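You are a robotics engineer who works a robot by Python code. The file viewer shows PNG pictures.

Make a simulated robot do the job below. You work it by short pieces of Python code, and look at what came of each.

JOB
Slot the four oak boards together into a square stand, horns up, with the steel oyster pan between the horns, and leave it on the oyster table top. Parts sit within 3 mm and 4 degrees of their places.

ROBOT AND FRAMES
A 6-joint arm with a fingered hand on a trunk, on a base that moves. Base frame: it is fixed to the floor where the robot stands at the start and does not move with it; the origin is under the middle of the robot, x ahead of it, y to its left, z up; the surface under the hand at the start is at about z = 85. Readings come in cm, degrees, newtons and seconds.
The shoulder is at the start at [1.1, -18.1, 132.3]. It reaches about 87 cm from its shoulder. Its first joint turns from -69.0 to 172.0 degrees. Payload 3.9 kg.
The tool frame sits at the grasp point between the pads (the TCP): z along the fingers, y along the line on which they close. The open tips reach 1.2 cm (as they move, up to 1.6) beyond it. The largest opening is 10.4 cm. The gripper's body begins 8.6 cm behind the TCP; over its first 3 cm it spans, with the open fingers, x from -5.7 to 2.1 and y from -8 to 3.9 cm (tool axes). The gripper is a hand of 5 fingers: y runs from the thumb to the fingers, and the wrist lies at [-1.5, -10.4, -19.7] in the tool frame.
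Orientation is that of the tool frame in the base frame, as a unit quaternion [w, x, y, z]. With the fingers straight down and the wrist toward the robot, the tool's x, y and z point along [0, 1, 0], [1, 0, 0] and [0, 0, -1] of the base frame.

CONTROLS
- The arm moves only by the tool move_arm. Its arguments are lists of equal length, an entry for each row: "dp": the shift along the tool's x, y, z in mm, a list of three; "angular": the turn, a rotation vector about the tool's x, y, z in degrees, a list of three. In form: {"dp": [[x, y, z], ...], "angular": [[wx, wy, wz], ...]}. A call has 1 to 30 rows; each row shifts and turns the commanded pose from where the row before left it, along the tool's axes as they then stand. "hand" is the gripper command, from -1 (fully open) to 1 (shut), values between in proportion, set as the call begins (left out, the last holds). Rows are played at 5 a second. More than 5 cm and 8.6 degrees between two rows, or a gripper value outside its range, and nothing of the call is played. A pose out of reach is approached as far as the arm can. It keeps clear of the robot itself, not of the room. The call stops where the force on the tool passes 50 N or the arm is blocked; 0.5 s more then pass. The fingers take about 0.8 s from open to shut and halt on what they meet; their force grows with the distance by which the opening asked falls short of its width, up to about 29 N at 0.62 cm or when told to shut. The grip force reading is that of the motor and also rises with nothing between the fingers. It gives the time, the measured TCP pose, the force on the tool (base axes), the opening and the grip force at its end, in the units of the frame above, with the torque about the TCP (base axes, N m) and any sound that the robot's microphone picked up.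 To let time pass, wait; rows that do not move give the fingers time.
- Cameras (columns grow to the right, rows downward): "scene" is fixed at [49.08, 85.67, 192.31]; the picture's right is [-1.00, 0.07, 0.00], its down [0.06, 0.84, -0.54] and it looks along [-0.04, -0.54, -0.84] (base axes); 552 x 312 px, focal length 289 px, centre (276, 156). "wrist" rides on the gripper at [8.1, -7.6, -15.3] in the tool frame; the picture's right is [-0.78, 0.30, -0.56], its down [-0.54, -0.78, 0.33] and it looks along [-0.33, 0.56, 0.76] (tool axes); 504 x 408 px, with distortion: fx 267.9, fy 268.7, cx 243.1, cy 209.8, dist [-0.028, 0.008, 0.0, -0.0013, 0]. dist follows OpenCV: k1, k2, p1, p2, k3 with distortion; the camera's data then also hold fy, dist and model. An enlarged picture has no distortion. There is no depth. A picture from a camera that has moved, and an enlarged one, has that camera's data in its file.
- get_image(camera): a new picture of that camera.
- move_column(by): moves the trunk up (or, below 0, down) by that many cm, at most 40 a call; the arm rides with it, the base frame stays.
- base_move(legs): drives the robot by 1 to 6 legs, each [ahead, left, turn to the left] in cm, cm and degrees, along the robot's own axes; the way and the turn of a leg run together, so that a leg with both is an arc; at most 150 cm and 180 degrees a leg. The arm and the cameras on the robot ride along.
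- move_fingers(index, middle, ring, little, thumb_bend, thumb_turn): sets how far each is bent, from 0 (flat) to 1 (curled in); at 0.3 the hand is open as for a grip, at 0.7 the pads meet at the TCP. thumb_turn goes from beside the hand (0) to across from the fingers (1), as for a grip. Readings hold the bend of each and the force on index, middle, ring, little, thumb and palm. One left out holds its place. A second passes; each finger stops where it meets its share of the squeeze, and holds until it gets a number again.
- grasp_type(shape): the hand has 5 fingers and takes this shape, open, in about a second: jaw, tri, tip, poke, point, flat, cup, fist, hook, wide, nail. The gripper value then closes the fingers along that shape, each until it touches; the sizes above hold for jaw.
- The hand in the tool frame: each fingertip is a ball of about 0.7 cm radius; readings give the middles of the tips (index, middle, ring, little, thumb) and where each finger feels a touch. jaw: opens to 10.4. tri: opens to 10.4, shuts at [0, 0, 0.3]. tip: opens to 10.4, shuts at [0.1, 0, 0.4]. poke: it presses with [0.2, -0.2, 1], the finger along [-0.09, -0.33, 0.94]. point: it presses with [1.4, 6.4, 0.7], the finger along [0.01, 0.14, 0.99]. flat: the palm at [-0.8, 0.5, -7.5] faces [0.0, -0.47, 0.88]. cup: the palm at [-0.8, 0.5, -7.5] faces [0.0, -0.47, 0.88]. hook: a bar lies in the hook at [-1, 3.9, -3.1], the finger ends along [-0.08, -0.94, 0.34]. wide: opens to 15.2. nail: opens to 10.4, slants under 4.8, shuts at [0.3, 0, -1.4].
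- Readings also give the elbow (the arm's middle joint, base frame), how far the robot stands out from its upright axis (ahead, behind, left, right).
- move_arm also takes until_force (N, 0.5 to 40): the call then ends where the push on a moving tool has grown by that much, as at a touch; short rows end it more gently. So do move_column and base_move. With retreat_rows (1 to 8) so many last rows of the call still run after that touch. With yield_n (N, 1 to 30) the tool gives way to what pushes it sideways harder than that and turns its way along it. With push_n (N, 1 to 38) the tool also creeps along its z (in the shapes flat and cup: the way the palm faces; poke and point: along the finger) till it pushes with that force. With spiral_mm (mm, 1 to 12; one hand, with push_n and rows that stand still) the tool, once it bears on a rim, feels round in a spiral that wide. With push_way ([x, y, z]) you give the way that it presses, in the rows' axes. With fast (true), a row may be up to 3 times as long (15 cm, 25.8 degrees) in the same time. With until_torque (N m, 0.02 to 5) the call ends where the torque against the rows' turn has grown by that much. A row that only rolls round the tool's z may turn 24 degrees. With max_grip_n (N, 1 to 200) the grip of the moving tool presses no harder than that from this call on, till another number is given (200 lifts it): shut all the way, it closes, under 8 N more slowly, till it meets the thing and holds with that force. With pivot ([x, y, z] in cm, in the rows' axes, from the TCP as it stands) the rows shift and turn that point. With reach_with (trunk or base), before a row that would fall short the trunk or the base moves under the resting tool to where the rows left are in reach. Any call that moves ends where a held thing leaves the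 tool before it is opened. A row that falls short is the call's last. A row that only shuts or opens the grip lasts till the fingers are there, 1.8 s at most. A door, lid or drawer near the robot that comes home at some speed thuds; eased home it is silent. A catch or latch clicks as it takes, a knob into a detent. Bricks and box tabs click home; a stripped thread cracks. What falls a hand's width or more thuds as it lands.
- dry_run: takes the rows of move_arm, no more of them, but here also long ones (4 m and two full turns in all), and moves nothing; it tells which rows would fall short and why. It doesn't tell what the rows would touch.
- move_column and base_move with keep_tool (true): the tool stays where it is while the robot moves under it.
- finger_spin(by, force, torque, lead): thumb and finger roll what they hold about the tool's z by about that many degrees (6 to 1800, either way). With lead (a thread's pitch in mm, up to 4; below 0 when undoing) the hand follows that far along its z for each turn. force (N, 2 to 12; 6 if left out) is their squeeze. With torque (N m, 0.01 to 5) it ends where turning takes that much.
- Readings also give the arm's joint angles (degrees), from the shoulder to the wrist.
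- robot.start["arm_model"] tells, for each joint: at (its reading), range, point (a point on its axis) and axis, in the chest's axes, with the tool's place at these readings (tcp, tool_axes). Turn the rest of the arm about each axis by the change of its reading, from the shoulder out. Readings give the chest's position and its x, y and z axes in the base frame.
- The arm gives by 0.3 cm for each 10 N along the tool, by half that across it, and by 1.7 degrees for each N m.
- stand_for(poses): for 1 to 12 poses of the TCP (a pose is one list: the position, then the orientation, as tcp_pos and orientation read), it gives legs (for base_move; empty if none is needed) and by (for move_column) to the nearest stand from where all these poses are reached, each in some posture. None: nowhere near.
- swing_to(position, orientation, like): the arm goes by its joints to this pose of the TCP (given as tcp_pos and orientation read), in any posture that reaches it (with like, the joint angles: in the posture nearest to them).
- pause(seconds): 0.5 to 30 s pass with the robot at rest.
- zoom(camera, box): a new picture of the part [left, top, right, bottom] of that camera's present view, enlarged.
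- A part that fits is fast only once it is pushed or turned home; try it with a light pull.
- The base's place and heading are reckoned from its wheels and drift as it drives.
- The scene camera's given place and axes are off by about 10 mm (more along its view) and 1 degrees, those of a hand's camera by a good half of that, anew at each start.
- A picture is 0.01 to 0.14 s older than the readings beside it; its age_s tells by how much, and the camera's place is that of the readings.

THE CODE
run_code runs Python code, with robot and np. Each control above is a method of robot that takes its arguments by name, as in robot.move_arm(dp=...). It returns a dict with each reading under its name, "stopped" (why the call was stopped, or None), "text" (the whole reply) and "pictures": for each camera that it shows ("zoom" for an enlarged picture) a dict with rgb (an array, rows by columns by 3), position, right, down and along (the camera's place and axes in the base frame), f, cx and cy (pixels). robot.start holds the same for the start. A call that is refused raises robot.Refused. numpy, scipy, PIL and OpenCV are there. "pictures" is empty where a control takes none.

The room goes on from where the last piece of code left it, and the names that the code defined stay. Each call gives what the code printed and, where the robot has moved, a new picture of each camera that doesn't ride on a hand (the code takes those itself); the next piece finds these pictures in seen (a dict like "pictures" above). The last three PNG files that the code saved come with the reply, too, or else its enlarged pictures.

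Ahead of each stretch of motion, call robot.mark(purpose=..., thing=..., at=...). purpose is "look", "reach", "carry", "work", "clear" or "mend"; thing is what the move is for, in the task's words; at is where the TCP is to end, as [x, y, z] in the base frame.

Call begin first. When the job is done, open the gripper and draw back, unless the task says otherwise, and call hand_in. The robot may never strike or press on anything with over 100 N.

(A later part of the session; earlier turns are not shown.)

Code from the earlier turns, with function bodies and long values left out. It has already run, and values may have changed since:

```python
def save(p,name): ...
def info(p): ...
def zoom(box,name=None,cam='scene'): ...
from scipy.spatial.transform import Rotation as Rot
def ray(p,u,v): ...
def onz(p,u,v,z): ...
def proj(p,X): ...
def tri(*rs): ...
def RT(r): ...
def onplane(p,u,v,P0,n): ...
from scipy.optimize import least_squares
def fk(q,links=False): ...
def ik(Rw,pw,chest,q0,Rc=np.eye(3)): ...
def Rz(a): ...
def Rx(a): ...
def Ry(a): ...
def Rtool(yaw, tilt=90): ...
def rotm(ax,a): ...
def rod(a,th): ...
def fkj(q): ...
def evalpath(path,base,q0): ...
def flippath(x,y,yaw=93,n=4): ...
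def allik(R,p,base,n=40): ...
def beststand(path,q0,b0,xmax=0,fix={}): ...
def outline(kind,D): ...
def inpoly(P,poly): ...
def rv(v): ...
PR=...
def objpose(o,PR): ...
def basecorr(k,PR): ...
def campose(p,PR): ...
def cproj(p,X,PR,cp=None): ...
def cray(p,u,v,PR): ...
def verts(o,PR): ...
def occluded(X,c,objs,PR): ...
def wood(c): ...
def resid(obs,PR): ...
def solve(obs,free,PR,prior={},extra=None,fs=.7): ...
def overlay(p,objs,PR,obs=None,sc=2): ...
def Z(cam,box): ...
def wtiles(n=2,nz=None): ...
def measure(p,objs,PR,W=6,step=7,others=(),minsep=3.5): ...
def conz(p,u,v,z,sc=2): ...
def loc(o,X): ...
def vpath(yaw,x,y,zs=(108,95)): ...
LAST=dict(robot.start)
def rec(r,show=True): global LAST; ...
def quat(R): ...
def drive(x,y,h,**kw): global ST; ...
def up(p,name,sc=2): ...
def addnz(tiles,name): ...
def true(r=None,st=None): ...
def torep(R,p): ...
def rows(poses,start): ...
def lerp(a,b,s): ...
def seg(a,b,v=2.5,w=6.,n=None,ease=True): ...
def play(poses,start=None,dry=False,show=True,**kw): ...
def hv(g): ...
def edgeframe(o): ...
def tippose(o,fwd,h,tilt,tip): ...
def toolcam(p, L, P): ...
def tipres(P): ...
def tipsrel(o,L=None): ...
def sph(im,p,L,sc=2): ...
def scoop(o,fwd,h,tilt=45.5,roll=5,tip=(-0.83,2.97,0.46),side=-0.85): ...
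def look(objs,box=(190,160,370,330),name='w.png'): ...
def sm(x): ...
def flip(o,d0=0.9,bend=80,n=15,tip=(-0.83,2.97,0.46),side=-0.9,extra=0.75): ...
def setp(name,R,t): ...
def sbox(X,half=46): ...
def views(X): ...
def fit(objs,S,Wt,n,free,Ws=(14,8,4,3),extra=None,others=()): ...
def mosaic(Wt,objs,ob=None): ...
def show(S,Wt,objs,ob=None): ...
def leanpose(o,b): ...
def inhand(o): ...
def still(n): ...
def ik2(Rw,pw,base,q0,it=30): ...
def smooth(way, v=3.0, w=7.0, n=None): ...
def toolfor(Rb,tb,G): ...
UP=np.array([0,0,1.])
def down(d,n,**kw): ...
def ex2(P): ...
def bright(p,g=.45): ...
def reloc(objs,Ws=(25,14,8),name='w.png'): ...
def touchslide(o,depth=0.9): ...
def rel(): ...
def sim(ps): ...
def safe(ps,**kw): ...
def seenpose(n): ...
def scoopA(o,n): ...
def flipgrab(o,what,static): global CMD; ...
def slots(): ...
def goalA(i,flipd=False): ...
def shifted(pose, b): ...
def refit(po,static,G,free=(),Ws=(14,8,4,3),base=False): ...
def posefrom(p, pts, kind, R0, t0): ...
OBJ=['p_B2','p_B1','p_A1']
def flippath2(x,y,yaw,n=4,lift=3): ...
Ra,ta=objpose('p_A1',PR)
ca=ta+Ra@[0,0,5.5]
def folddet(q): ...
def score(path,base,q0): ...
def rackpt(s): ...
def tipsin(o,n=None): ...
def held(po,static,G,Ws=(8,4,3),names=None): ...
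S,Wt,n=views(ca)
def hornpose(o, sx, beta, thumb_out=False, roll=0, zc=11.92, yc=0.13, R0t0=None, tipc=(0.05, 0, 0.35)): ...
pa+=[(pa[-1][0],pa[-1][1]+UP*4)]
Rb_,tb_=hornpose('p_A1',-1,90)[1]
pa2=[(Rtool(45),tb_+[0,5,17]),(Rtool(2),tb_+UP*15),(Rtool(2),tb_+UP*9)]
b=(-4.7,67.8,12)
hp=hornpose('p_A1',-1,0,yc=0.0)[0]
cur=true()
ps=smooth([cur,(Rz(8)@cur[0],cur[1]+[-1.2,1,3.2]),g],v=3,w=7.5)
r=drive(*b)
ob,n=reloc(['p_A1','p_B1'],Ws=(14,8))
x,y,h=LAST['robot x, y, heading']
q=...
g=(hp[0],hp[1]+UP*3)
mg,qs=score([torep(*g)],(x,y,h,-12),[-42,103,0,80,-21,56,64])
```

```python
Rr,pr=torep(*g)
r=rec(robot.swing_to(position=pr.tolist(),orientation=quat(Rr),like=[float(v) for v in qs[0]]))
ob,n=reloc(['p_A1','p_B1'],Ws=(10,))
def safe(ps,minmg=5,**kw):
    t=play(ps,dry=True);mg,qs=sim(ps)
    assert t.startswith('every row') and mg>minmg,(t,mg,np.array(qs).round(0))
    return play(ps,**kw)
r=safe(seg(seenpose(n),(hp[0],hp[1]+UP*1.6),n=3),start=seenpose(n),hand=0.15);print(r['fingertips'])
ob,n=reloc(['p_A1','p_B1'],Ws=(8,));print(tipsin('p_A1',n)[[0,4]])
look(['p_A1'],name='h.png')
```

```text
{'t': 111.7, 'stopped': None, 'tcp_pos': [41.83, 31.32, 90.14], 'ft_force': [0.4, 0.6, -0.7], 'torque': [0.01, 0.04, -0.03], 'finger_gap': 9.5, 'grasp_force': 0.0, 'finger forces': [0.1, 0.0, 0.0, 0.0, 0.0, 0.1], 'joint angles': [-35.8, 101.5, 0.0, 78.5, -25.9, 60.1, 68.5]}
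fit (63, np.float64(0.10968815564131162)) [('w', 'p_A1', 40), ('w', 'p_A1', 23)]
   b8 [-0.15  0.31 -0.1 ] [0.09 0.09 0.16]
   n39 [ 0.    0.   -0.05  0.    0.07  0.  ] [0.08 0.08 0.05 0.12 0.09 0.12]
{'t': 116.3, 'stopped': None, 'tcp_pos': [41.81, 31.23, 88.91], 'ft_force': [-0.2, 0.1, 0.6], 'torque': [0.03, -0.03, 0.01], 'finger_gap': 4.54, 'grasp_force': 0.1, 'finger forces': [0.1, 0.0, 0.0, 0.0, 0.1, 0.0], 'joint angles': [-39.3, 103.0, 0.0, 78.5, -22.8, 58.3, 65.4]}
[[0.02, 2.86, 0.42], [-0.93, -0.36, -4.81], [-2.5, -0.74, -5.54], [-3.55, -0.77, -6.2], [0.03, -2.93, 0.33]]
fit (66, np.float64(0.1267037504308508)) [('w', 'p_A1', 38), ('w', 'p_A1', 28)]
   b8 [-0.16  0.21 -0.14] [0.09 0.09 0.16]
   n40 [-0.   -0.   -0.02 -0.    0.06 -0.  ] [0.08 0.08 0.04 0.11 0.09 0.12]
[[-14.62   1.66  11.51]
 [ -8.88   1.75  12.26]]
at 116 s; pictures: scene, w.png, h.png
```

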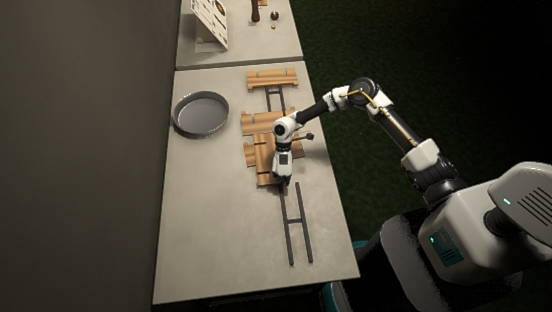

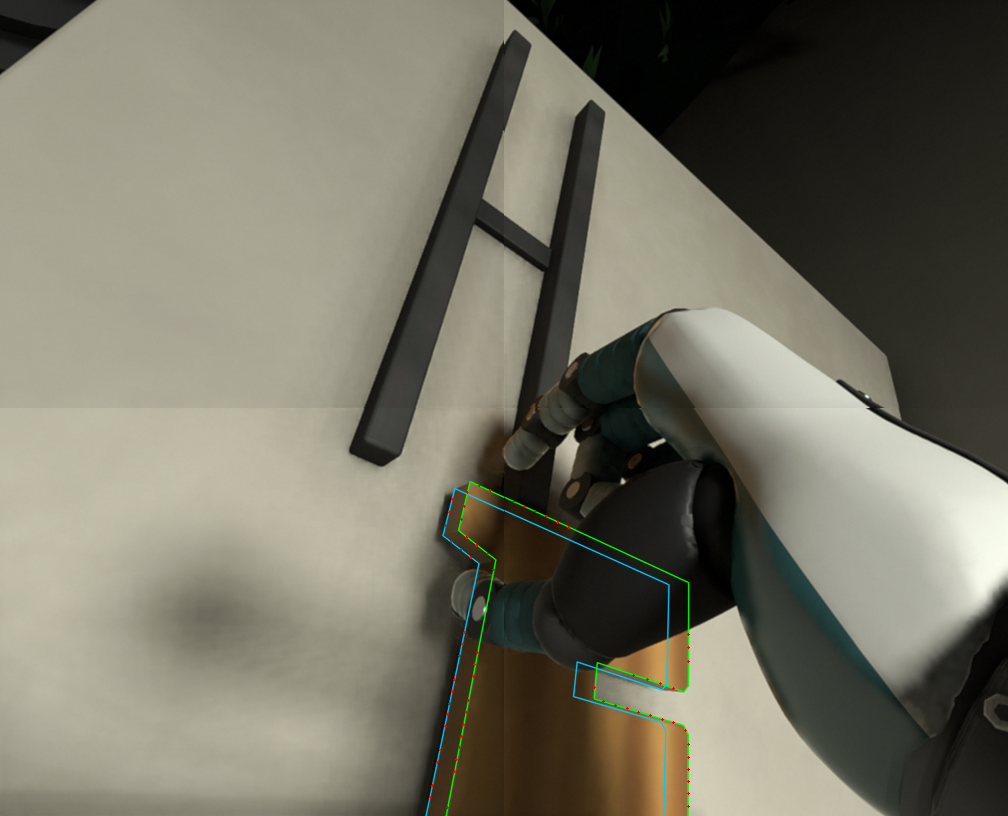

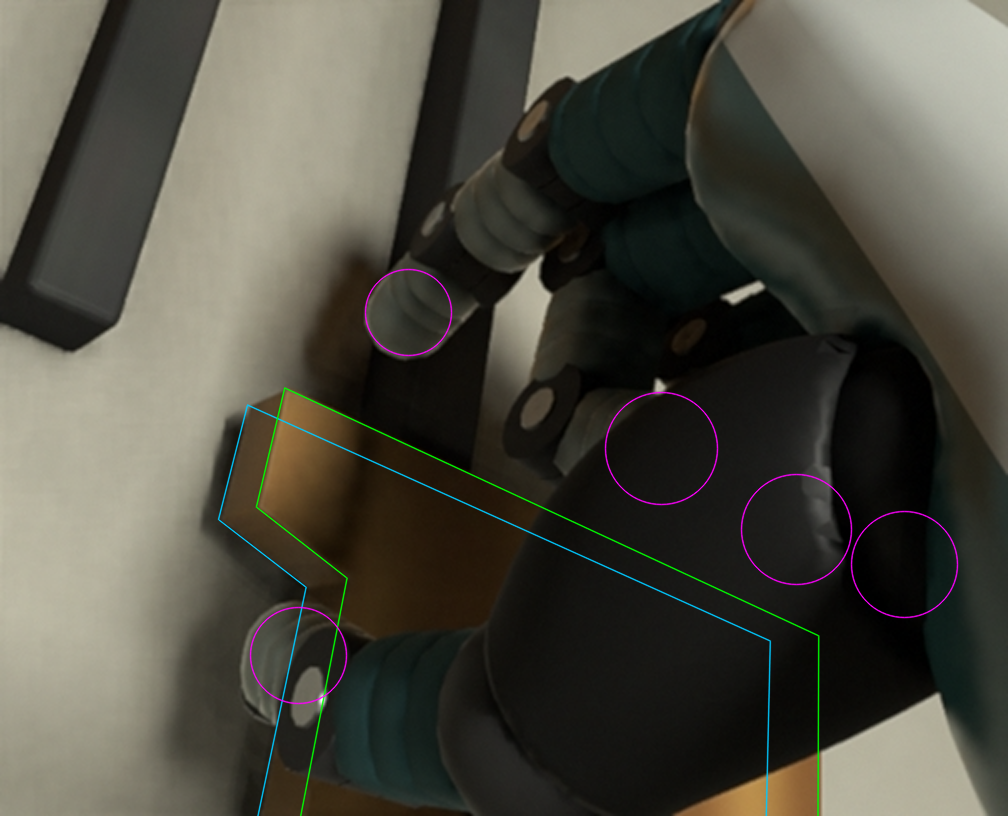

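```python
r=safe(seg(seenpose(n),hp,n=3),start=seenpose(n),until_force=4)
r=rec(robot.move_arm(**still(1),hand=1,max_grip_n=12));print(r.get('touch'),r['fingertips'])
FLAT=objpose('p_A1',PR)
S,Wt,n=views(ca);ob=fit(['p_A1','p_B1'],S,Wt,n,['p_A1'],Ws=(6,4,3),extra=lambda P:np.r_[(P['p_A1'][2]-86.8)/.03]);print(tipsin('p_A1',n)[[0,4]])
FLAT=objpose('p_A1',PR)
def hornarc(o,sx,b0,b1,nrow,**kw):
    # keeps the present grip point, rigidly about the pivot
    return [hornpose(o,sx,b0+(b1-b0)*(.5*u+.5*sm(u)),R0t0=FLAT,**kw) for u in np.arange(1,nrow+1)/nrow]
arc=hornarc('p_A1',-1,0,15,4,yc=0.0);st=hornpose('p_A1',-1,0,yc=0.0,R0t0=FLAT)[0]
robot.mark(purpose='mend',thing='dropped oak board (slots down): tip it upright by its horn',at=hornpose('p_A1',-1,90,R0t0=FLAT)[0][1].round(1).tolist())
r=safe([a[0] for a in arc],start=st);print(r.get('touch'))
setp('p_A1',*arc[-1][1]);S,Wt,n=views(ca+UP*2);ob=fit(['p_A1','p_B1'],S,Wt,n,['p_A1']);show(S,Wt,['p_A1'],ob);print(arc[-1][1][1],objpose('p_A1',PR)[0][2]);print(tipsin('p_A1',n)[[0,4]])
```

```text
{'t': 117.4, 'stopped': None, 'tcp_pos': [41.75, 31.3, 87.07], 'ft_force': [-0.7, -0.5, 0.0], 'torque': [-0.01, 0.02, 0.01], 'finger_gap': 4.46, 'grasp_force': 0.1, 'finger forces': [0.0, 0.0, 0.0, 0.0, 0.1, 0.1], 'joint angles': [-44.5, 105.0, 0.0, 78.5, -17.2, 55.4, 61.1]}
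{'t': 119.6, 'stopped': None, 'tcp_pos': [41.72, 31.3, 87.07], 'ft_force': [-0.6, -0.3, -0.9], 'torque': [-0.01, -0.01, -0.04], 'finger_gap': 1.66, 'grasp_force': 11.6, 'finger forces': [10.9, 0.1, 0.1, 0.0, 10.6, 0.0], 'joint angles': [-44.5, 104.9, 0.0, 78.5, -17.2, 55.4, 61.2]}
[[0.06, 1.09, 0.41], None, None, None, [-0.03, -1.24, 0.32]] [[0.06, 1.52, 0.41], [-0.91, -0.46, -5.42], [-2.45, -0.72, -6.12], [-3.53, -0.83, -6.72], [0.05, -1.73, 0.36]]
fit (210, np.float64(0.11716324900818753)) [('s', 'p_A1', 78), ('s', 'p_B1', 71), ('w', 'p_A1', 27), ('w', 'p_A1', 34)]
   p_A1 [ 54.05  20.13  86.8   70.76 -67.51 -67.11] [0.01 0.02 0.03 0.16 0.19 0.13]
   n41 [ 0.1   0.04 -0.01  0.02 -0.05  0.05] [0.04 0.05 0.05 0.1  0.1  0.09]
[[-13.54  -0.07  11.62]
 [-10.32  -0.01  12.07]]
{'t': 120.9, 'stopped': None, 'tcp_pos': [42.34, 31.27, 90.12], 'ft_force': [-0.1, 0.3, -1.4], 'torque': [0.09, 0.04, -0.01], 'finger_gap': 1.62, 'grasp_force': 12.1, 'finger forces': [11.0, 0.0, 0.0, 0.0, 10.8, 0.0], 'joint angles': [-36.8, 103.7, 0.0, 78.8, -26.0, 58.7, 69.5]}
[[-0.02, 1.1, 0.45], None, None, None, [0.03, -1.18, 0.33]]
fit (204, np.float64(0.13006997936226594)) [('s', 'p_A1', 78), ('s', 'p_B1', 70), ('w', 'p_A1', 34), ('w', 'p_A1', 22)]
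   p_A1 [ 54.3   19.97  87.11  65.21 -59.08 -74.21] [0.02 0.05 0.08 0.16 0.19 0.11]
   n42 [ 0.01  0.01  0.01 -0.03 -0.01  0.07] [0.04 0.06 0.07 0.11 0.11 0.09]
[54.2  20.13 86.78] [-0.06  0.98  0.17]
[[-13.54  -0.16  11.7 ]
 [-10.33   0.11  12.16]]
at 121 s; pictures: scene, s.png, w.png
```

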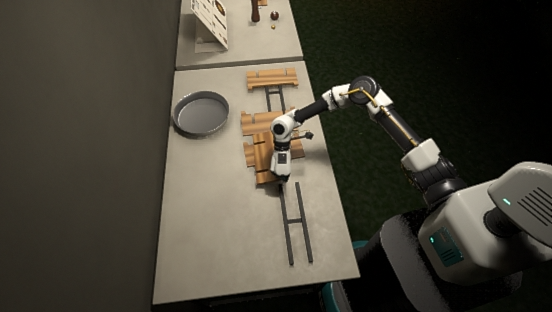

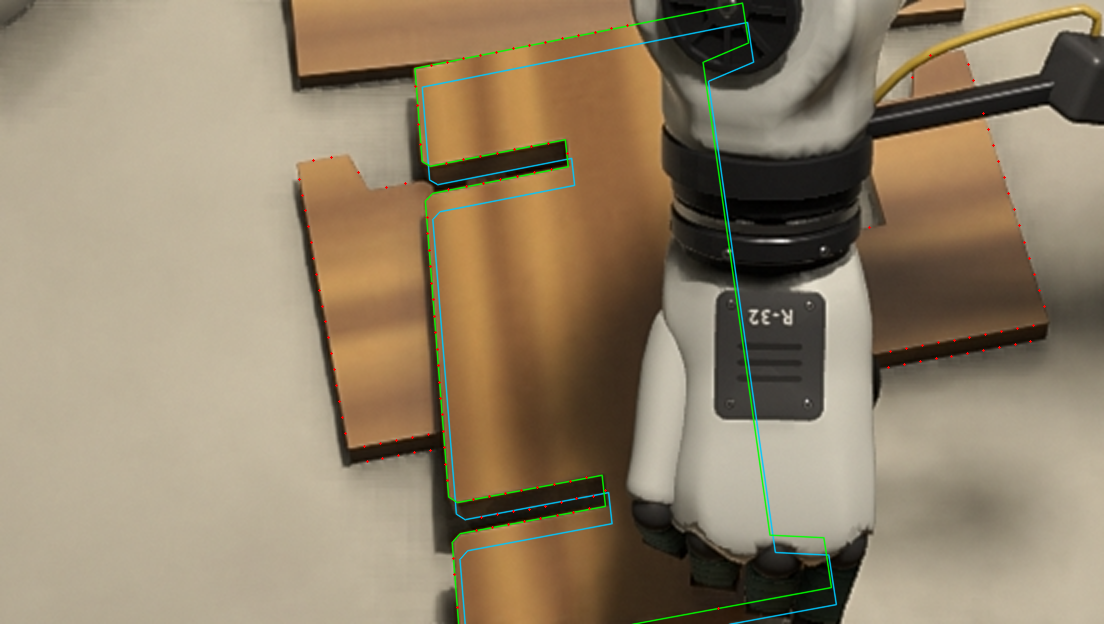

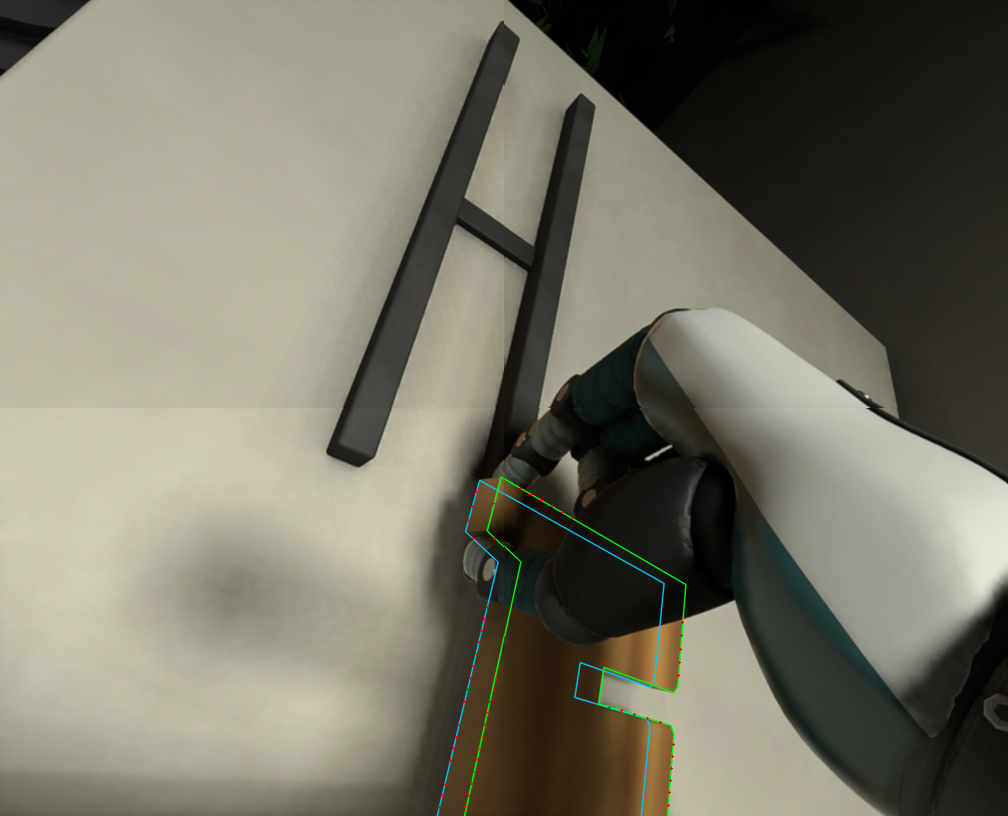

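```python
def rotabout(pose,c,w): Rw=rv(w);return Rw@pose[0],c+Rw@(pose[1]-c)
def corners(o):
    R,t=objpose(o,PR);return np.array([t+R@np.array([x,-.6,z]) for x,z in((13,0),(8.4,0),(6.6,0),(0,0),(-13,0),(13,11),(-13,9))])
print(corners('p_A1'))
cur=true();R,t=objpose('p_A1',PR);c=cur[1]+cur[0]@[0,0,.35]
# turn about the line from the support to the pinch would do; use the horizontal axis across the board
w=np.array([-1.,-.04,0])*5.0;print((rv(w)@R[:,0])[2])
g=rotabout(cur,c,w)
r=safe(seg(cur,g,n=3),max_grip_n=18);print(r.get('touch'))
setp('p_A1',*arc[-1][1]);S,Wt,n=views(ca+UP*2);ob=fit(['p_A1','p_B1'],S,Wt,n,['p_A1']);show(S,Wt,['p_A1'],ob);print(objpose('p_A1',PR)[0][2]);print(tipsin('p_A1',n)[[0,4]]);print(corners('p_A1'))
```

```text
[[54.63  7.03 85.8 ]
 [54.47 11.62 86.06]
 [54.42 13.42 86.16]
 [54.2  20.   86.52]
 [53.77 32.98 87.24]
 [43.79  6.57 87.65]
 [44.91 32.6  88.75]]
0.03185196833617121
{'t': 122.0, 'stopped': None, 'tcp_pos': [42.28, 31.35, 90.13], 'ft_force': [-0.3, 0.6, -2.1], 'torque': [0.03, 0.07, 0.16], 'finger_gap': 1.3, 'grasp_force': 18.3, 'finger forces': [23.1, 0.0, 0.0, 0.1, 21.8, 0.0], 'joint angles': [-34.7, 104.4, 0.0, 81.2, -33.0, 56.1, 75.2]}
[[0.36, 0.94, 0.37], None, None, None, [-0.81, -1.09, 0.02]]
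fit (100, np.float64(0.09041687846186264)) [('s', 'p_A1', 15), ('s', 'p_B1', 54), ('w', 'p_A1', 1), ('w', 'p_B1', 27), ('w', 'p_A1', 3)]
   p_A1 [ 53.34  18.13  85.77  61.57 -55.94 -82.47] [0.05 0.07 0.09 0.38 0.5  0.34]
   n43 [ 0.04  0.04  0.    0.04 -0.04 -0.01] [0.07 0.05 0.08 0.1  0.11 0.08]
[-0.11  0.96  0.27]
[[-14.4   -1.19  12.55]
 [-11.91   0.17  11.22]]
[[52.49  5.3  83.72]
 [52.74  9.87 84.24]
 [52.83 11.65 84.45]
 [53.19 18.2  85.2 ]
 [53.89 31.1  86.68]
 [41.89  5.54 86.64]
 [45.21 31.29 89.07]]
at 122 s; pictures: scene, s.png, w.png
```

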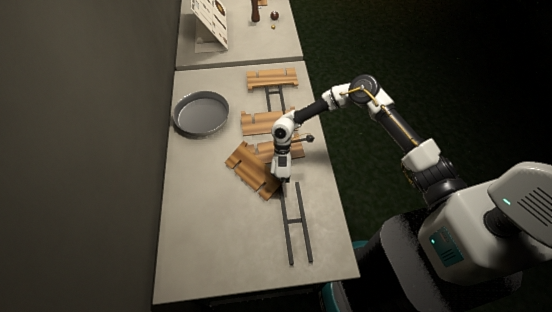

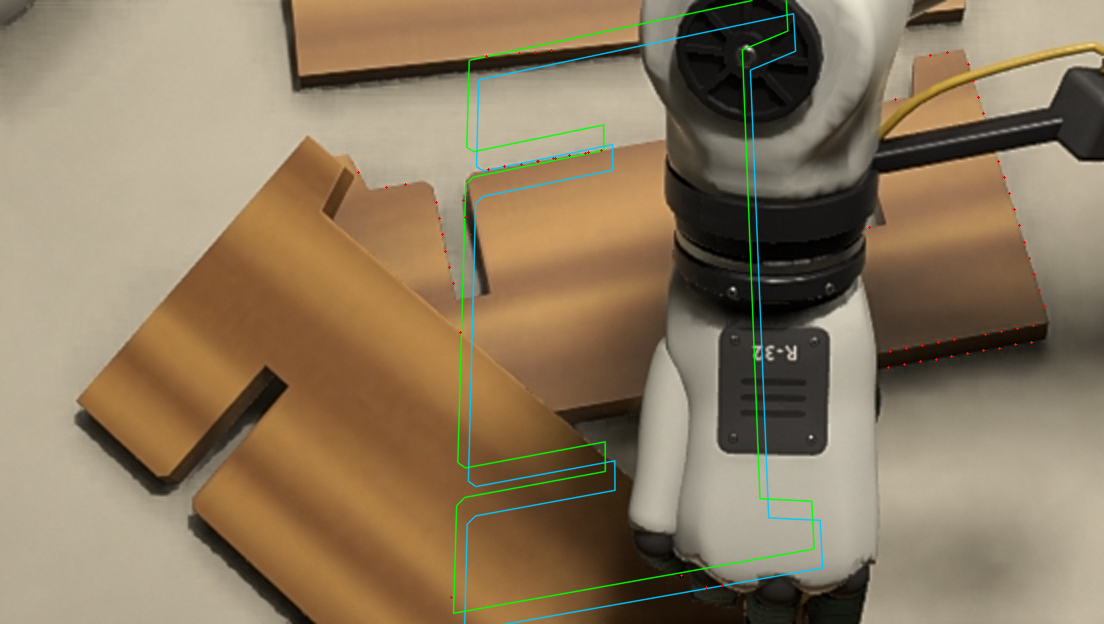

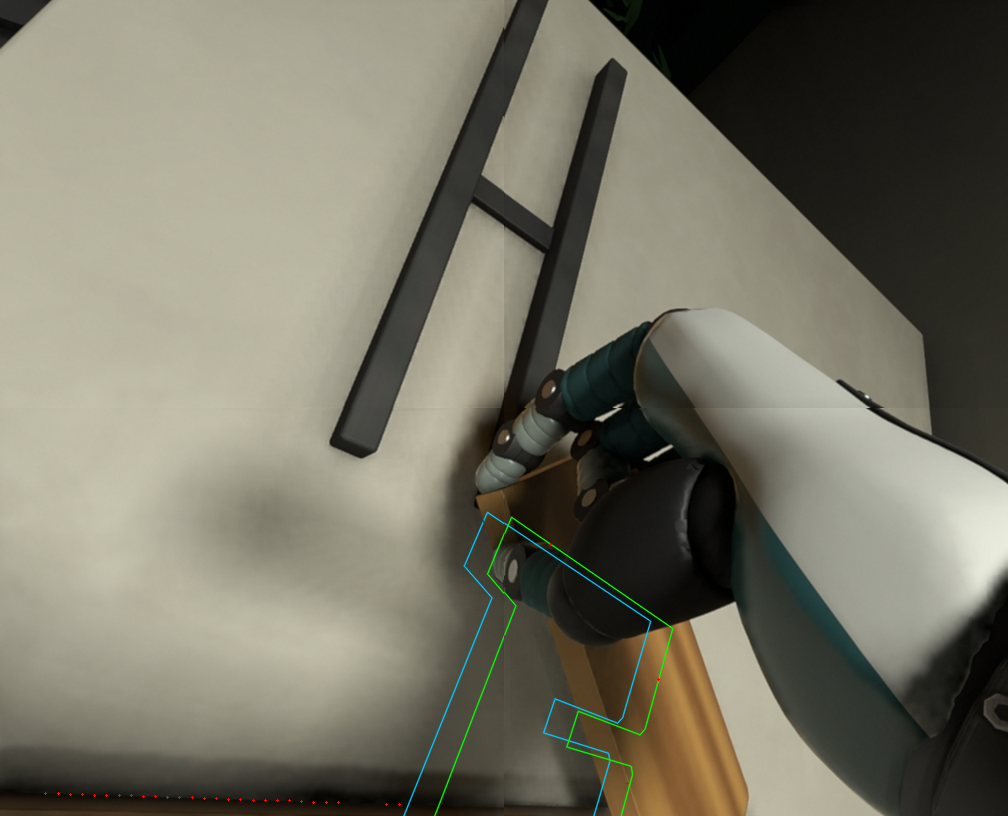

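```python
print(LAST['text'])
Sa=Z('scene',[215,132,325,204]);up(Sa,'s.png');Sb=Z('scene',[218,138,294,202]);up(Sb,'h.png')
wz=Z('wrist',[200,190,400,408]);wz['nz']=n;up(wz,'w.png')
```

```text
t: 122.0
tcp_pos: [42.28, 31.35, 90.13]
orientation: [0.004, 0.044, 0.997, -0.062]
ft_force: [-0.3, 0.6, -2.1]
torque: [0.03, 0.07, 0.16]
finger_gap: 1.3
grasp_force: 18.3
shape: tip
bend: [0.66, 1.0, 1.0, 1.0, 0.64, 1.0]
finger forces: [23.1, 0.0, 0.0, 0.1, 21.8, 0.0]
fingertips: [[0.62, 1.22, 0.38], [-0.89, -0.26, -5.88], [-2.47, -0.43, -6.6], [-3.67, -0.5, -7.14], [-1.13, -1.37, 0.05]]
touch: [[0.36, 0.94, 0.37], -, -, -, [-0.81, -1.09, 0.02]]
joint angles: [-34.7, 104.4, 0.0, 81.2, -33.0, 56.1, 75.2]
elbow: [15.53, 20.88, 125.29]
joints allow a turn about the tool's z of: [10.0, -240.0]
trunk travel left (down, up): [-30.9, 14.8]
robot x, y, heading: [-4.8, 67.91, 12.0]
stands out: [45.4, 31.9, 28.4, 63.4]
chest position: [-5.97, 67.26, 120.56]
chest axes: [[0.9765, 0.2071, -0.0595], [-0.2072, 0.9783, 0.0043], [0.0591, 0.0082, 0.9982]]
at 122 s; pictures: s.png, h.png, w.png
```

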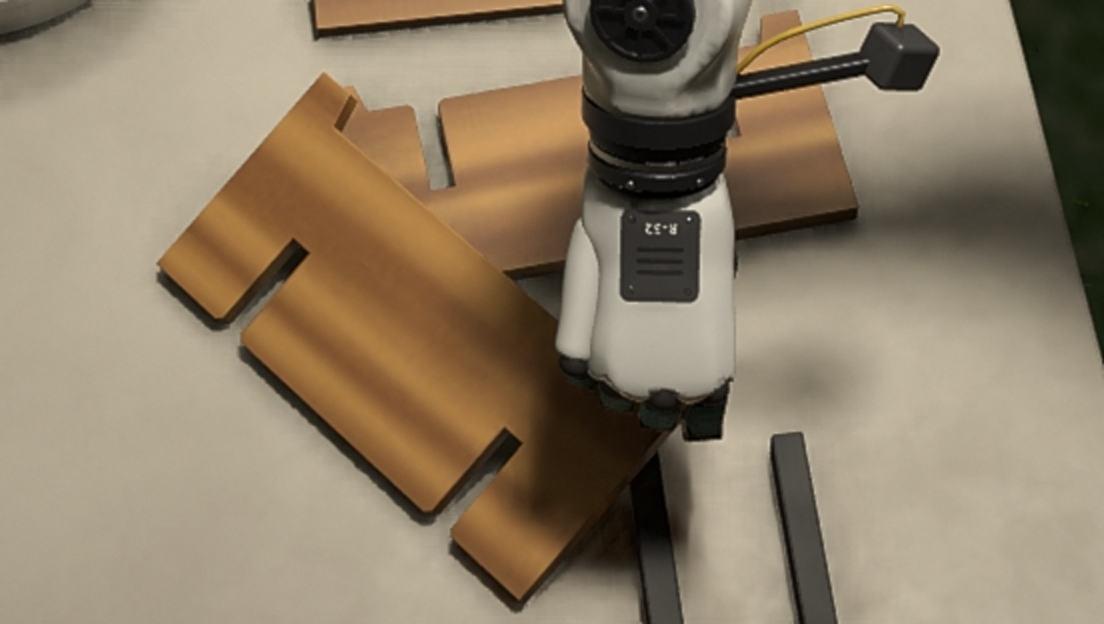

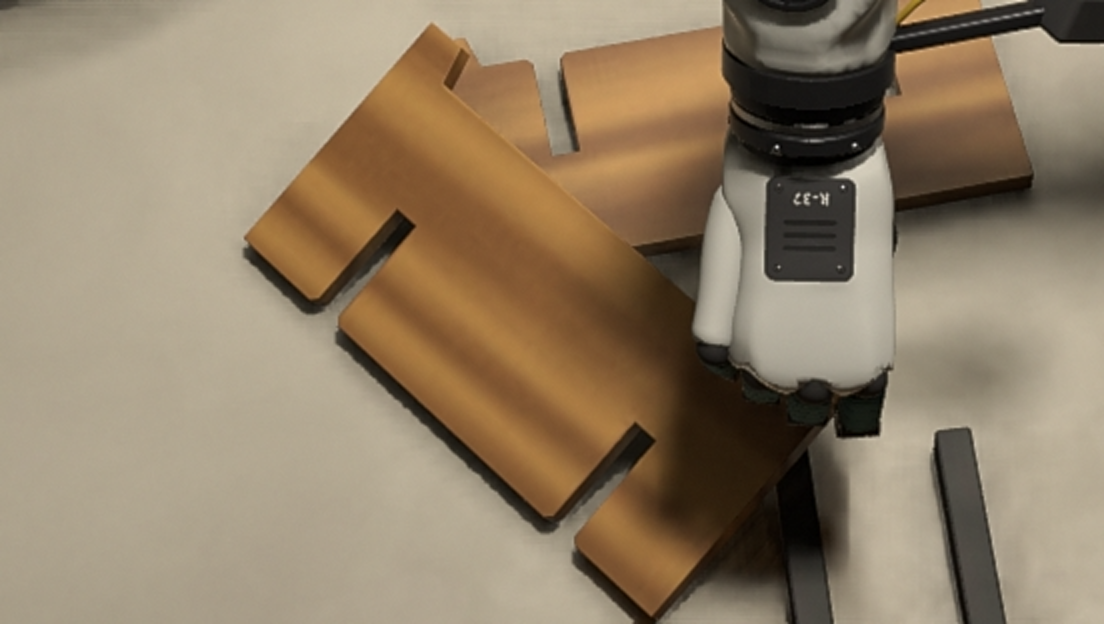

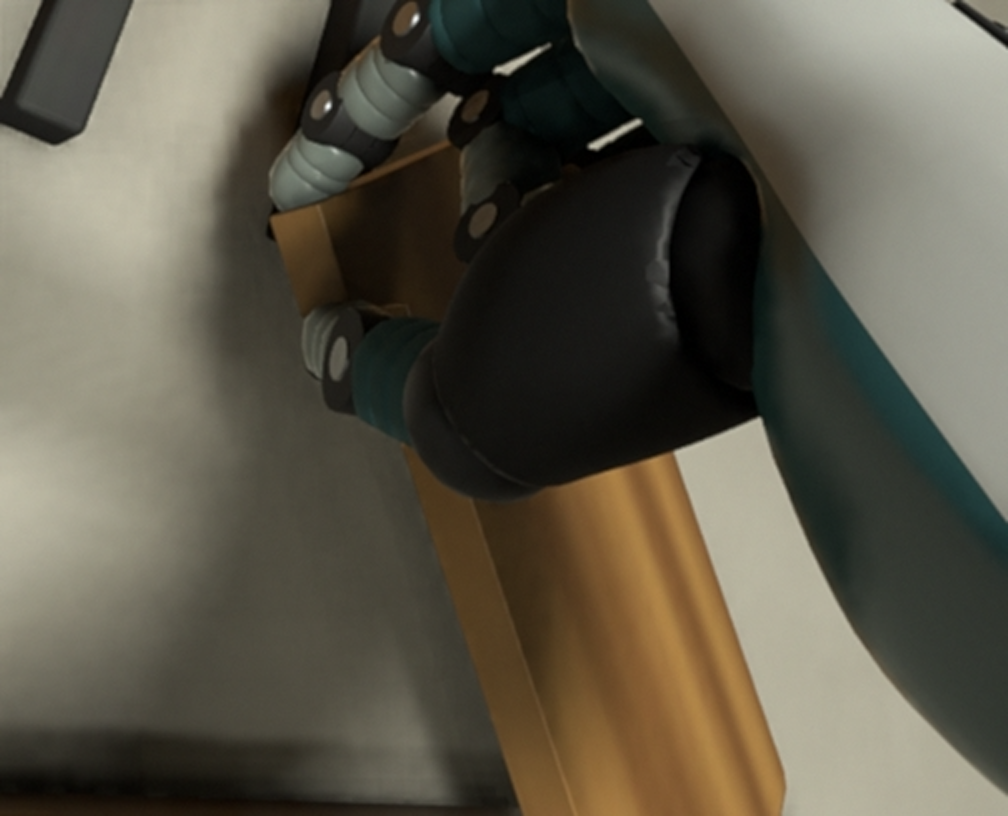

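```python
R_=Rz(-42)@Rx(70)
def posefrom2(p,pts,R0,t0):
    def f(x):
        R=rv(x[3:]);return np.concatenate([cproj(p,R@np.array([a,y,b])+x[:3],PR)[0]-np.array([u,v])/2+.25 for a,b,y,u,v in pts]+[[(x[2]-t0[2])*5]])
    s=least_squares(f,np.r_[t0,Rot.from_matrix(R0).as_rotvec(degrees=True)]);print(s.fun.round(1));return s.x
PR['p_A1']=posefrom2(Sa,[(13,0,.6,158,263),(13,12.8,.6,325,72),(-13,0,.6,521,599),(10.5,11,.6,335,127),(8.14,5.5,.6,295,239),(-6.86,5.5,.6,505,429)],R_,np.array([58,28,85.6]))
ob=fit(['p_A1','p_B1'],[Sa,Sb],Wt,n,['p_A1','p_B1'],Ws=(8,4,3),extra=lambda P:np.r_[(P['p_B1'][2]-85.62)/.02]);show([Sa],Wt,['p_A1','p_B1'],ob)
R,t=objpose('p_A1',PR);print(R);print(corners('p_A1'));print(tipsin('p_A1',n)[[0,4]])
Rt,tt=seenpose(n);print((np.array([LAST['touch'][0],LAST['touch'][4]])@Rt.T+tt-t)@R)
```

```text
[-0.2  0.4  0.2 -0.2 -0.2  0.7  0.2  0.1 -0.3 -0.2  0.4 -0.9 -0.2]
fit (415, np.float64(0.10582774669659312)) [('s', 'p_A1', 103), ('s', 'p_B1', 49), ('s', 'p_A1', 123), ('s', 'p_B1', 50), ('w', 'p_A1', 3), ('w', 'p_B1', 35), ('w', 'p_A1', 47), ('w', 'p_B1', 5)]
   p_B1 [44.87 21.47 85.62 89.91  5.85  6.21] [0.04 0.02 0.02 0.28 0.19 0.5 ]
   p_A1 [ 58.87  29.98  85.54  64.27 -29.18 -42.64] [0.01 0.05 0.08 0.17 0.11 0.1 ]
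   n43 [ 0.    0.02 -0.02  0.05  0.02 -0.07] [0.07 0.05 0.07 0.1  0.1  0.09]
[[ 0.66  0.27 -0.7 ]
 [-0.75  0.24 -0.61]
 [ 0.    0.93  0.36]]
[[67.27 20.06 84.99]
 [64.24 23.52 84.99]
 [63.06 24.87 84.99]
 [58.71 29.84 84.98]
 [50.14 39.62 84.98]
 [59.56 13.31 88.99]
 [43.83 34.1  88.25]]
[[-13.47  -0.27  11.79]
 [-10.46   0.12  12.62]]
[[-13.09  -0.23  11.83]
 [-10.89   0.11  12.63]]
at 122 s; pictures: s.png, w.png
```

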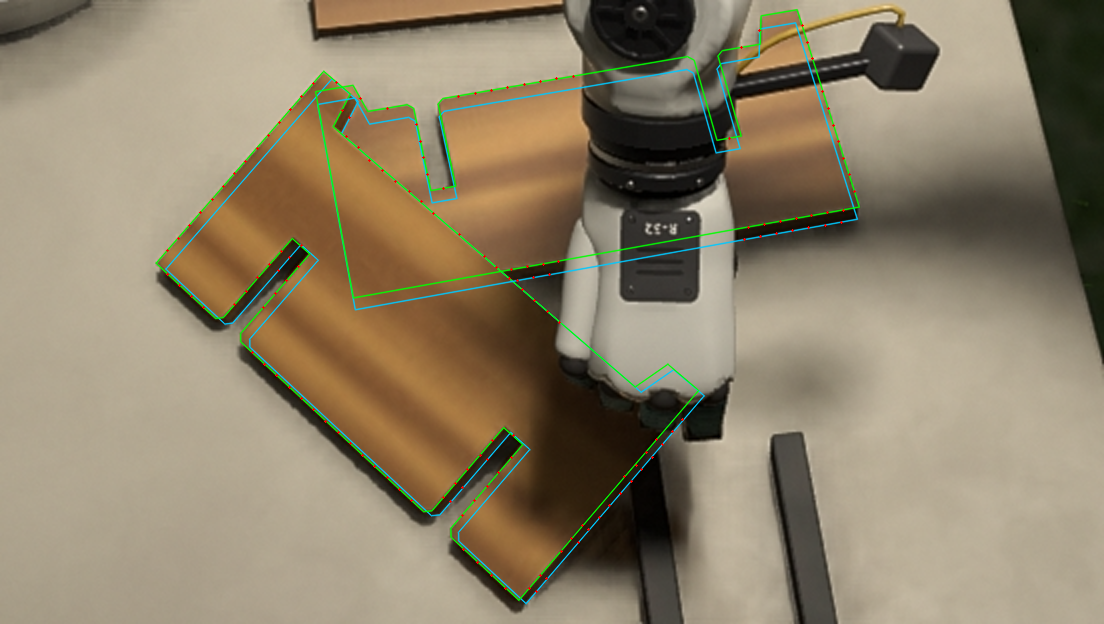

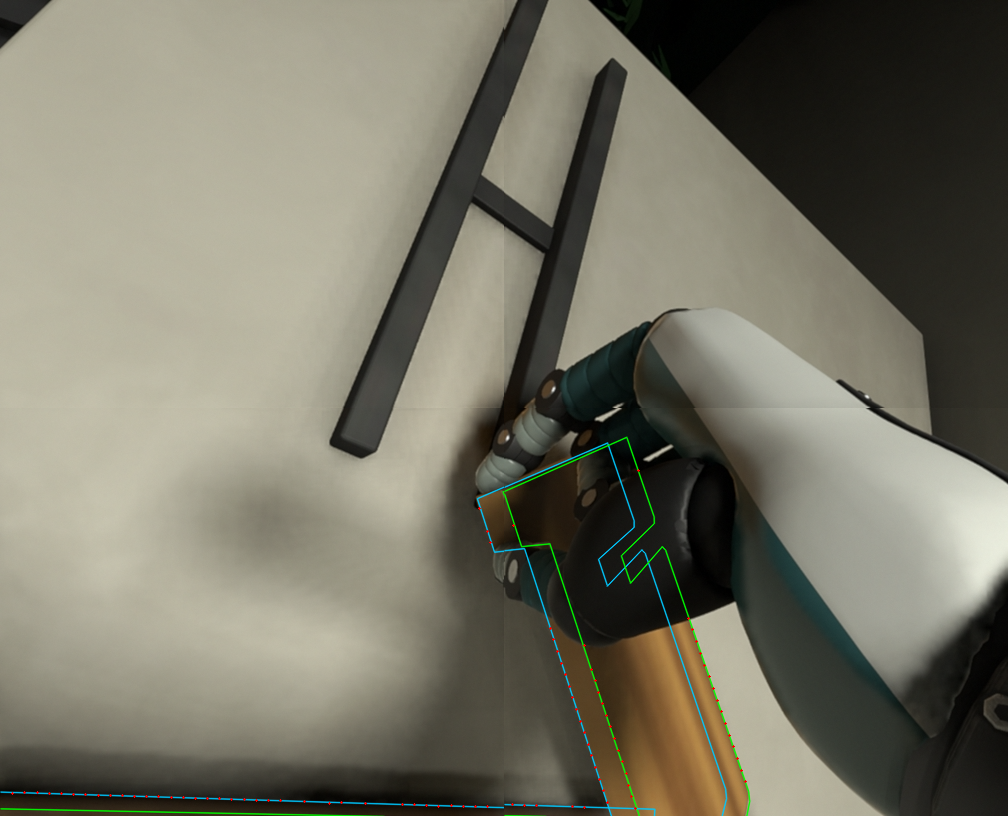

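```python
def gripnow(o,n):
    Rt,tt=seenpose(n);T=np.array(LAST['fingertips'])[[0,4]]@Rt.T+tt;R,t=objpose(o,PR);return (T-t)@R
def hornfollow(o,Tl,dbeta,pose=None,roll=0):
    R,t=pose or objpose(o,PR);piv=t+R@np.array([0,-.6,0]);Rb=R@Rx(-dbeta);tb=piv-Rb@np.array([0,-.6,0])
    T=Tl@Rb.T+tb;y=T[0]-T[1];y/=np.linalg.norm(y);z=-UP-y*(-UP@y);z/=np.linalg.norm(z);Rt=np.stack([np.cross(y,z),y,z],1)@Ry(roll)
    return (Rt,T.mean(0)-Rt@np.array([.04,-.08,.37])),(Rb,tb)
def beta(o): R,t=objpose(o,PR);return np.degrees(np.arctan2(R[2,2],R[2,1]))
Tl=gripnow('p_A1',n);b0=beta('p_A1');print(b0)
g=hornfollow('p_A1',Tl,0)[0];print(g[0],g[1],seenpose(n)[1])
mg,qs=sim([hornfollow('p_A1',Tl,d)[0] for d in(0,20,40,55,90-b0)]);print(mg,np.array(qs).round(0))
r=safe(seg(seenpose(n),g,n=6),start=seenpose(n),max_grip_n=8);print(r.get('touch'),r['fingertips'])
def recheck(o,static,Ws=(14,8,4,3)):
    global n,S,Wt
    S,Wt,n=views(PR[o][:3]+objpose(o,PR)[0]@[0,0,5.5]);S=[Z('scene',sbox(PR[o][:3]+objpose(o,PR)[0]@[0,0,5.5],62))]+S
    ob=fit([o]+static,S,Wt,n,[o],Ws=Ws);show(S,Wt,[o],ob);print('beta',beta(o),'slope',objpose(o,PR)[0][2,0].round(3),'pivot',corners(o)[[0,4]]);print(tipsin(o,n)[[0,4]])
recheck('p_A1',['p_B1'])
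```

```text
21.310252083573964
[[-0.87 -0.48  0.1 ]
 [-0.49  0.85 -0.19]
 [ 0.   -0.21 -0.98]] [42.37 31.63 90.25] [42.17 31.6  90.11]
5.511732377383636 [[-44. 118.   0.  78. -29.  65.  46.]
 [-40. 123.   0.  79. -31.  66.  46.]
 [-42. 130.   0.  77. -26.  68.  41.]
 [-45. 136.   0.  73. -20.  71.  36.]
 [-50. 141.   0.  67. -14.  74.  31.]]
{'t': 123.8, 'stopped': None, 'tcp_pos': [42.52, 31.36, 90.27], 'ft_force': [0.4, -0.4, -1.5], 'torque': [-0.01, 0.01, 0.05], 'finger_gap': 1.47, 'grasp_force': 7.9, 'finger forces': [7.6, 0.0, 0.0, 0.0, 7.6, 0.1], 'joint angles': [-44.3, 118.1, 0.0, 77.8, -28.9, 64.5, 45.3]}
[[-0.03, 1.02, 0.43], None, None, None, [-0.03, -1.05, 0.18]] [[0.12, 1.51, 0.36], [-0.89, -0.26, -5.88], [-2.47, -0.43, -6.6], [-3.67, -0.5, -7.14], [0.01, -1.74, 0.38]]
fit (383, np.float64(0.16973914039105864)) [('s', 'p_A1', 108), ('s', 'p_B1', 39), ('s', 'p_A1', 130), ('s', 'p_B1', 24), ('w', 'p_A1', 30), ('w', 'p_B1', 28), ('w', 'p_A1', 24)]
   p_A1 [ 59.13  29.06  85.6   63.81 -31.58 -46.05] [0.01 0.03 0.05 0.15 0.1  0.08]
   n44 [ 0.03 -0.01 -0.01  0.04  0.03  0.14] [0.04 0.04 0.07 0.1  0.1  0.08]
beta 21.035190691576428 slope -0.001 pivot [[66.83 18.58 85.03]
 [51.08 39.27 85.04]]
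[[-13.55  -0.48  12.36]
 [-10.39   0.03  12.9 ]]
at 124 s; pictures: scene, s.png, w.png
```

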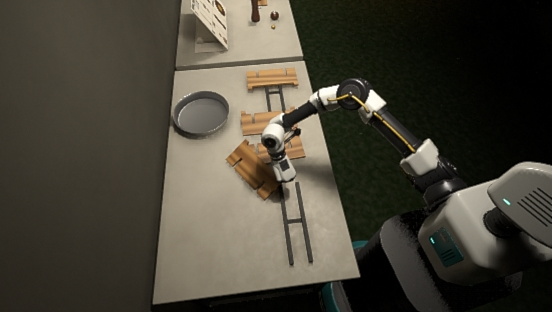

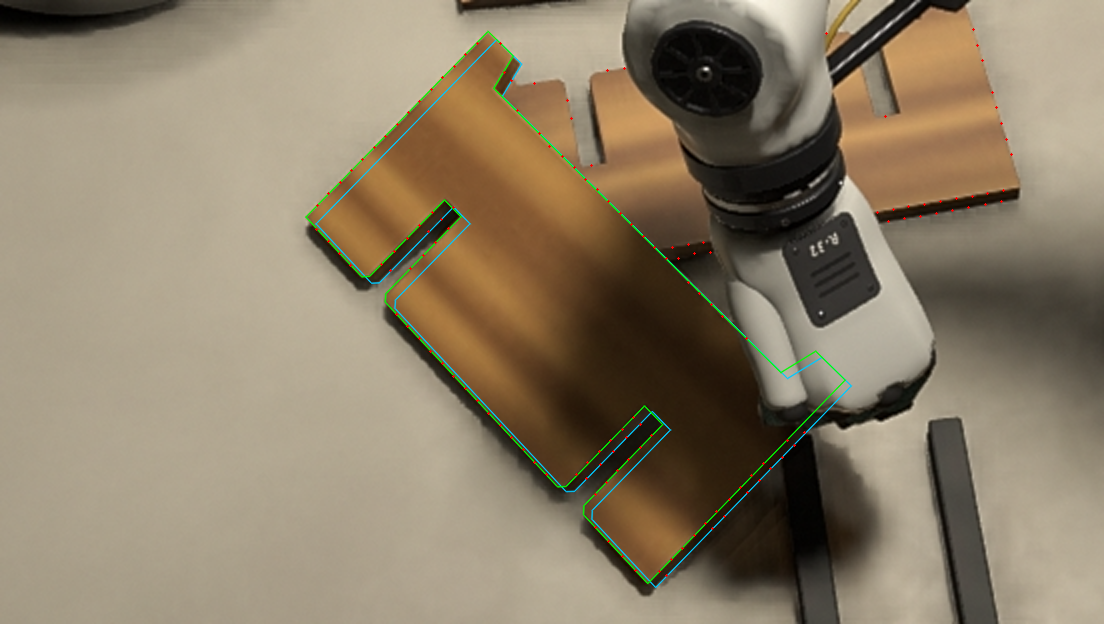

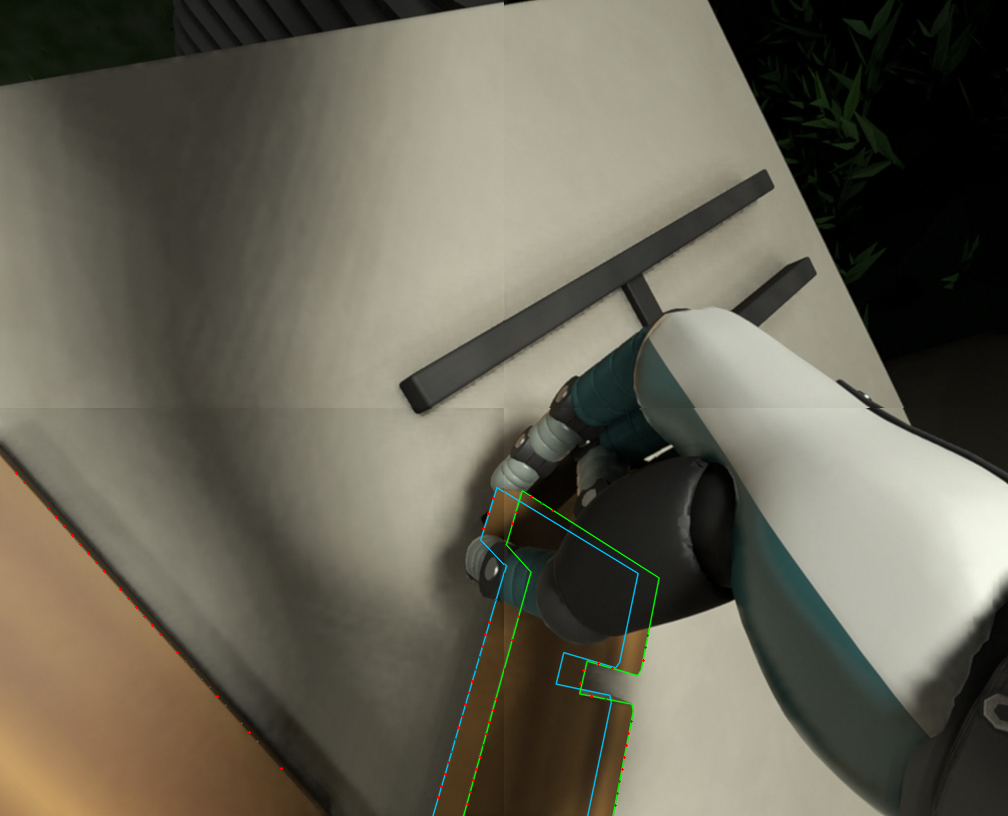

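```python
Tl=gripnow('p_A1',n);cur=seenpose(n)
g=hornfollow('p_A1',Tl,-6)[0];d=g[1]-hornfollow('p_A1',Tl,0)[0][1];print(d)
ps=[(cur[0],cur[1]+d*k/2) for k in(1,2)]+[(cur[0],cur[1]+d+np.array([-.03,-.03,-.2])*k) for k in range(1,8)]
r=safe(ps,start=cur,until_force=2.5);print(r.get('touch'))
setp('p_A1',*hornfollow('p_A1',Tl,-9)[1]);recheck('p_A1',['p_B1'],Ws=(20,14,8,4,3));print(corners('p_A1'))
```

```text
[-0.35 -0.27 -1.24]
{'t': 126.6, 'stopped': "stopped in row 9: the force on the tool changed by as much as was asked; the commanded pose now lies on the row's line, as far along as the tool got", 'tcp_pos': [41.99, 30.9, 87.82], 'ft_force': [-0.8, -0.3, 0.7], 'torque': [0.09, 0.01, -0.04], 'finger_gap': 1.52, 'grasp_force': 8.1, 'finger forces': [8.2, 0.1, 0.1, 0.1, 8.0, 0.0], 'joint angles': [-48.1, 117.9, 0.0, 77.4, -27.1, 61.7, 42.7]}
[[-0.01, 0.99, 0.5], None, None, None, [0.04, -1.23, 0.26]]
fit (344, np.float64(0.17080886473166945)) [('s', 'p_A1', 78), ('s', 'p_B1', 42), ('s', 'p_A1', 111), ('s', 'p_B1', 27), ('w', 'p_A1', 22), ('w', 'p_B1', 29), ('w', 'p_A1', 35)]
   p_A1 [ 59.15  29.08  86.59  79.94 -38.2  -43.1 ] [0.01 0.03 0.05 0.17 0.11 0.1 ]
   n45 [ 0.01 -0.03  0.02  0.04 -0.    0.09] [0.04 0.04 0.07 0.1  0.1  0.08]
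beta 4.098091910052895 slope -0.024 pivot [[67.   18.74 85.68]
 [51.2  39.38 86.3 ]]
[[-13.33  -0.6   12.37]
 [-10.39   0.09  12.91]]
[[67.   18.74 85.68]
 [64.21 22.4  85.79]
 [63.12 23.82 85.83]
 [59.1  29.06 85.99]
 [51.2  39.38 86.3 ]
 [58.3  12.06 86.46]
 [44.09 33.91 86.95]]
at 127 s; pictures: scene, s.png, w.png
```

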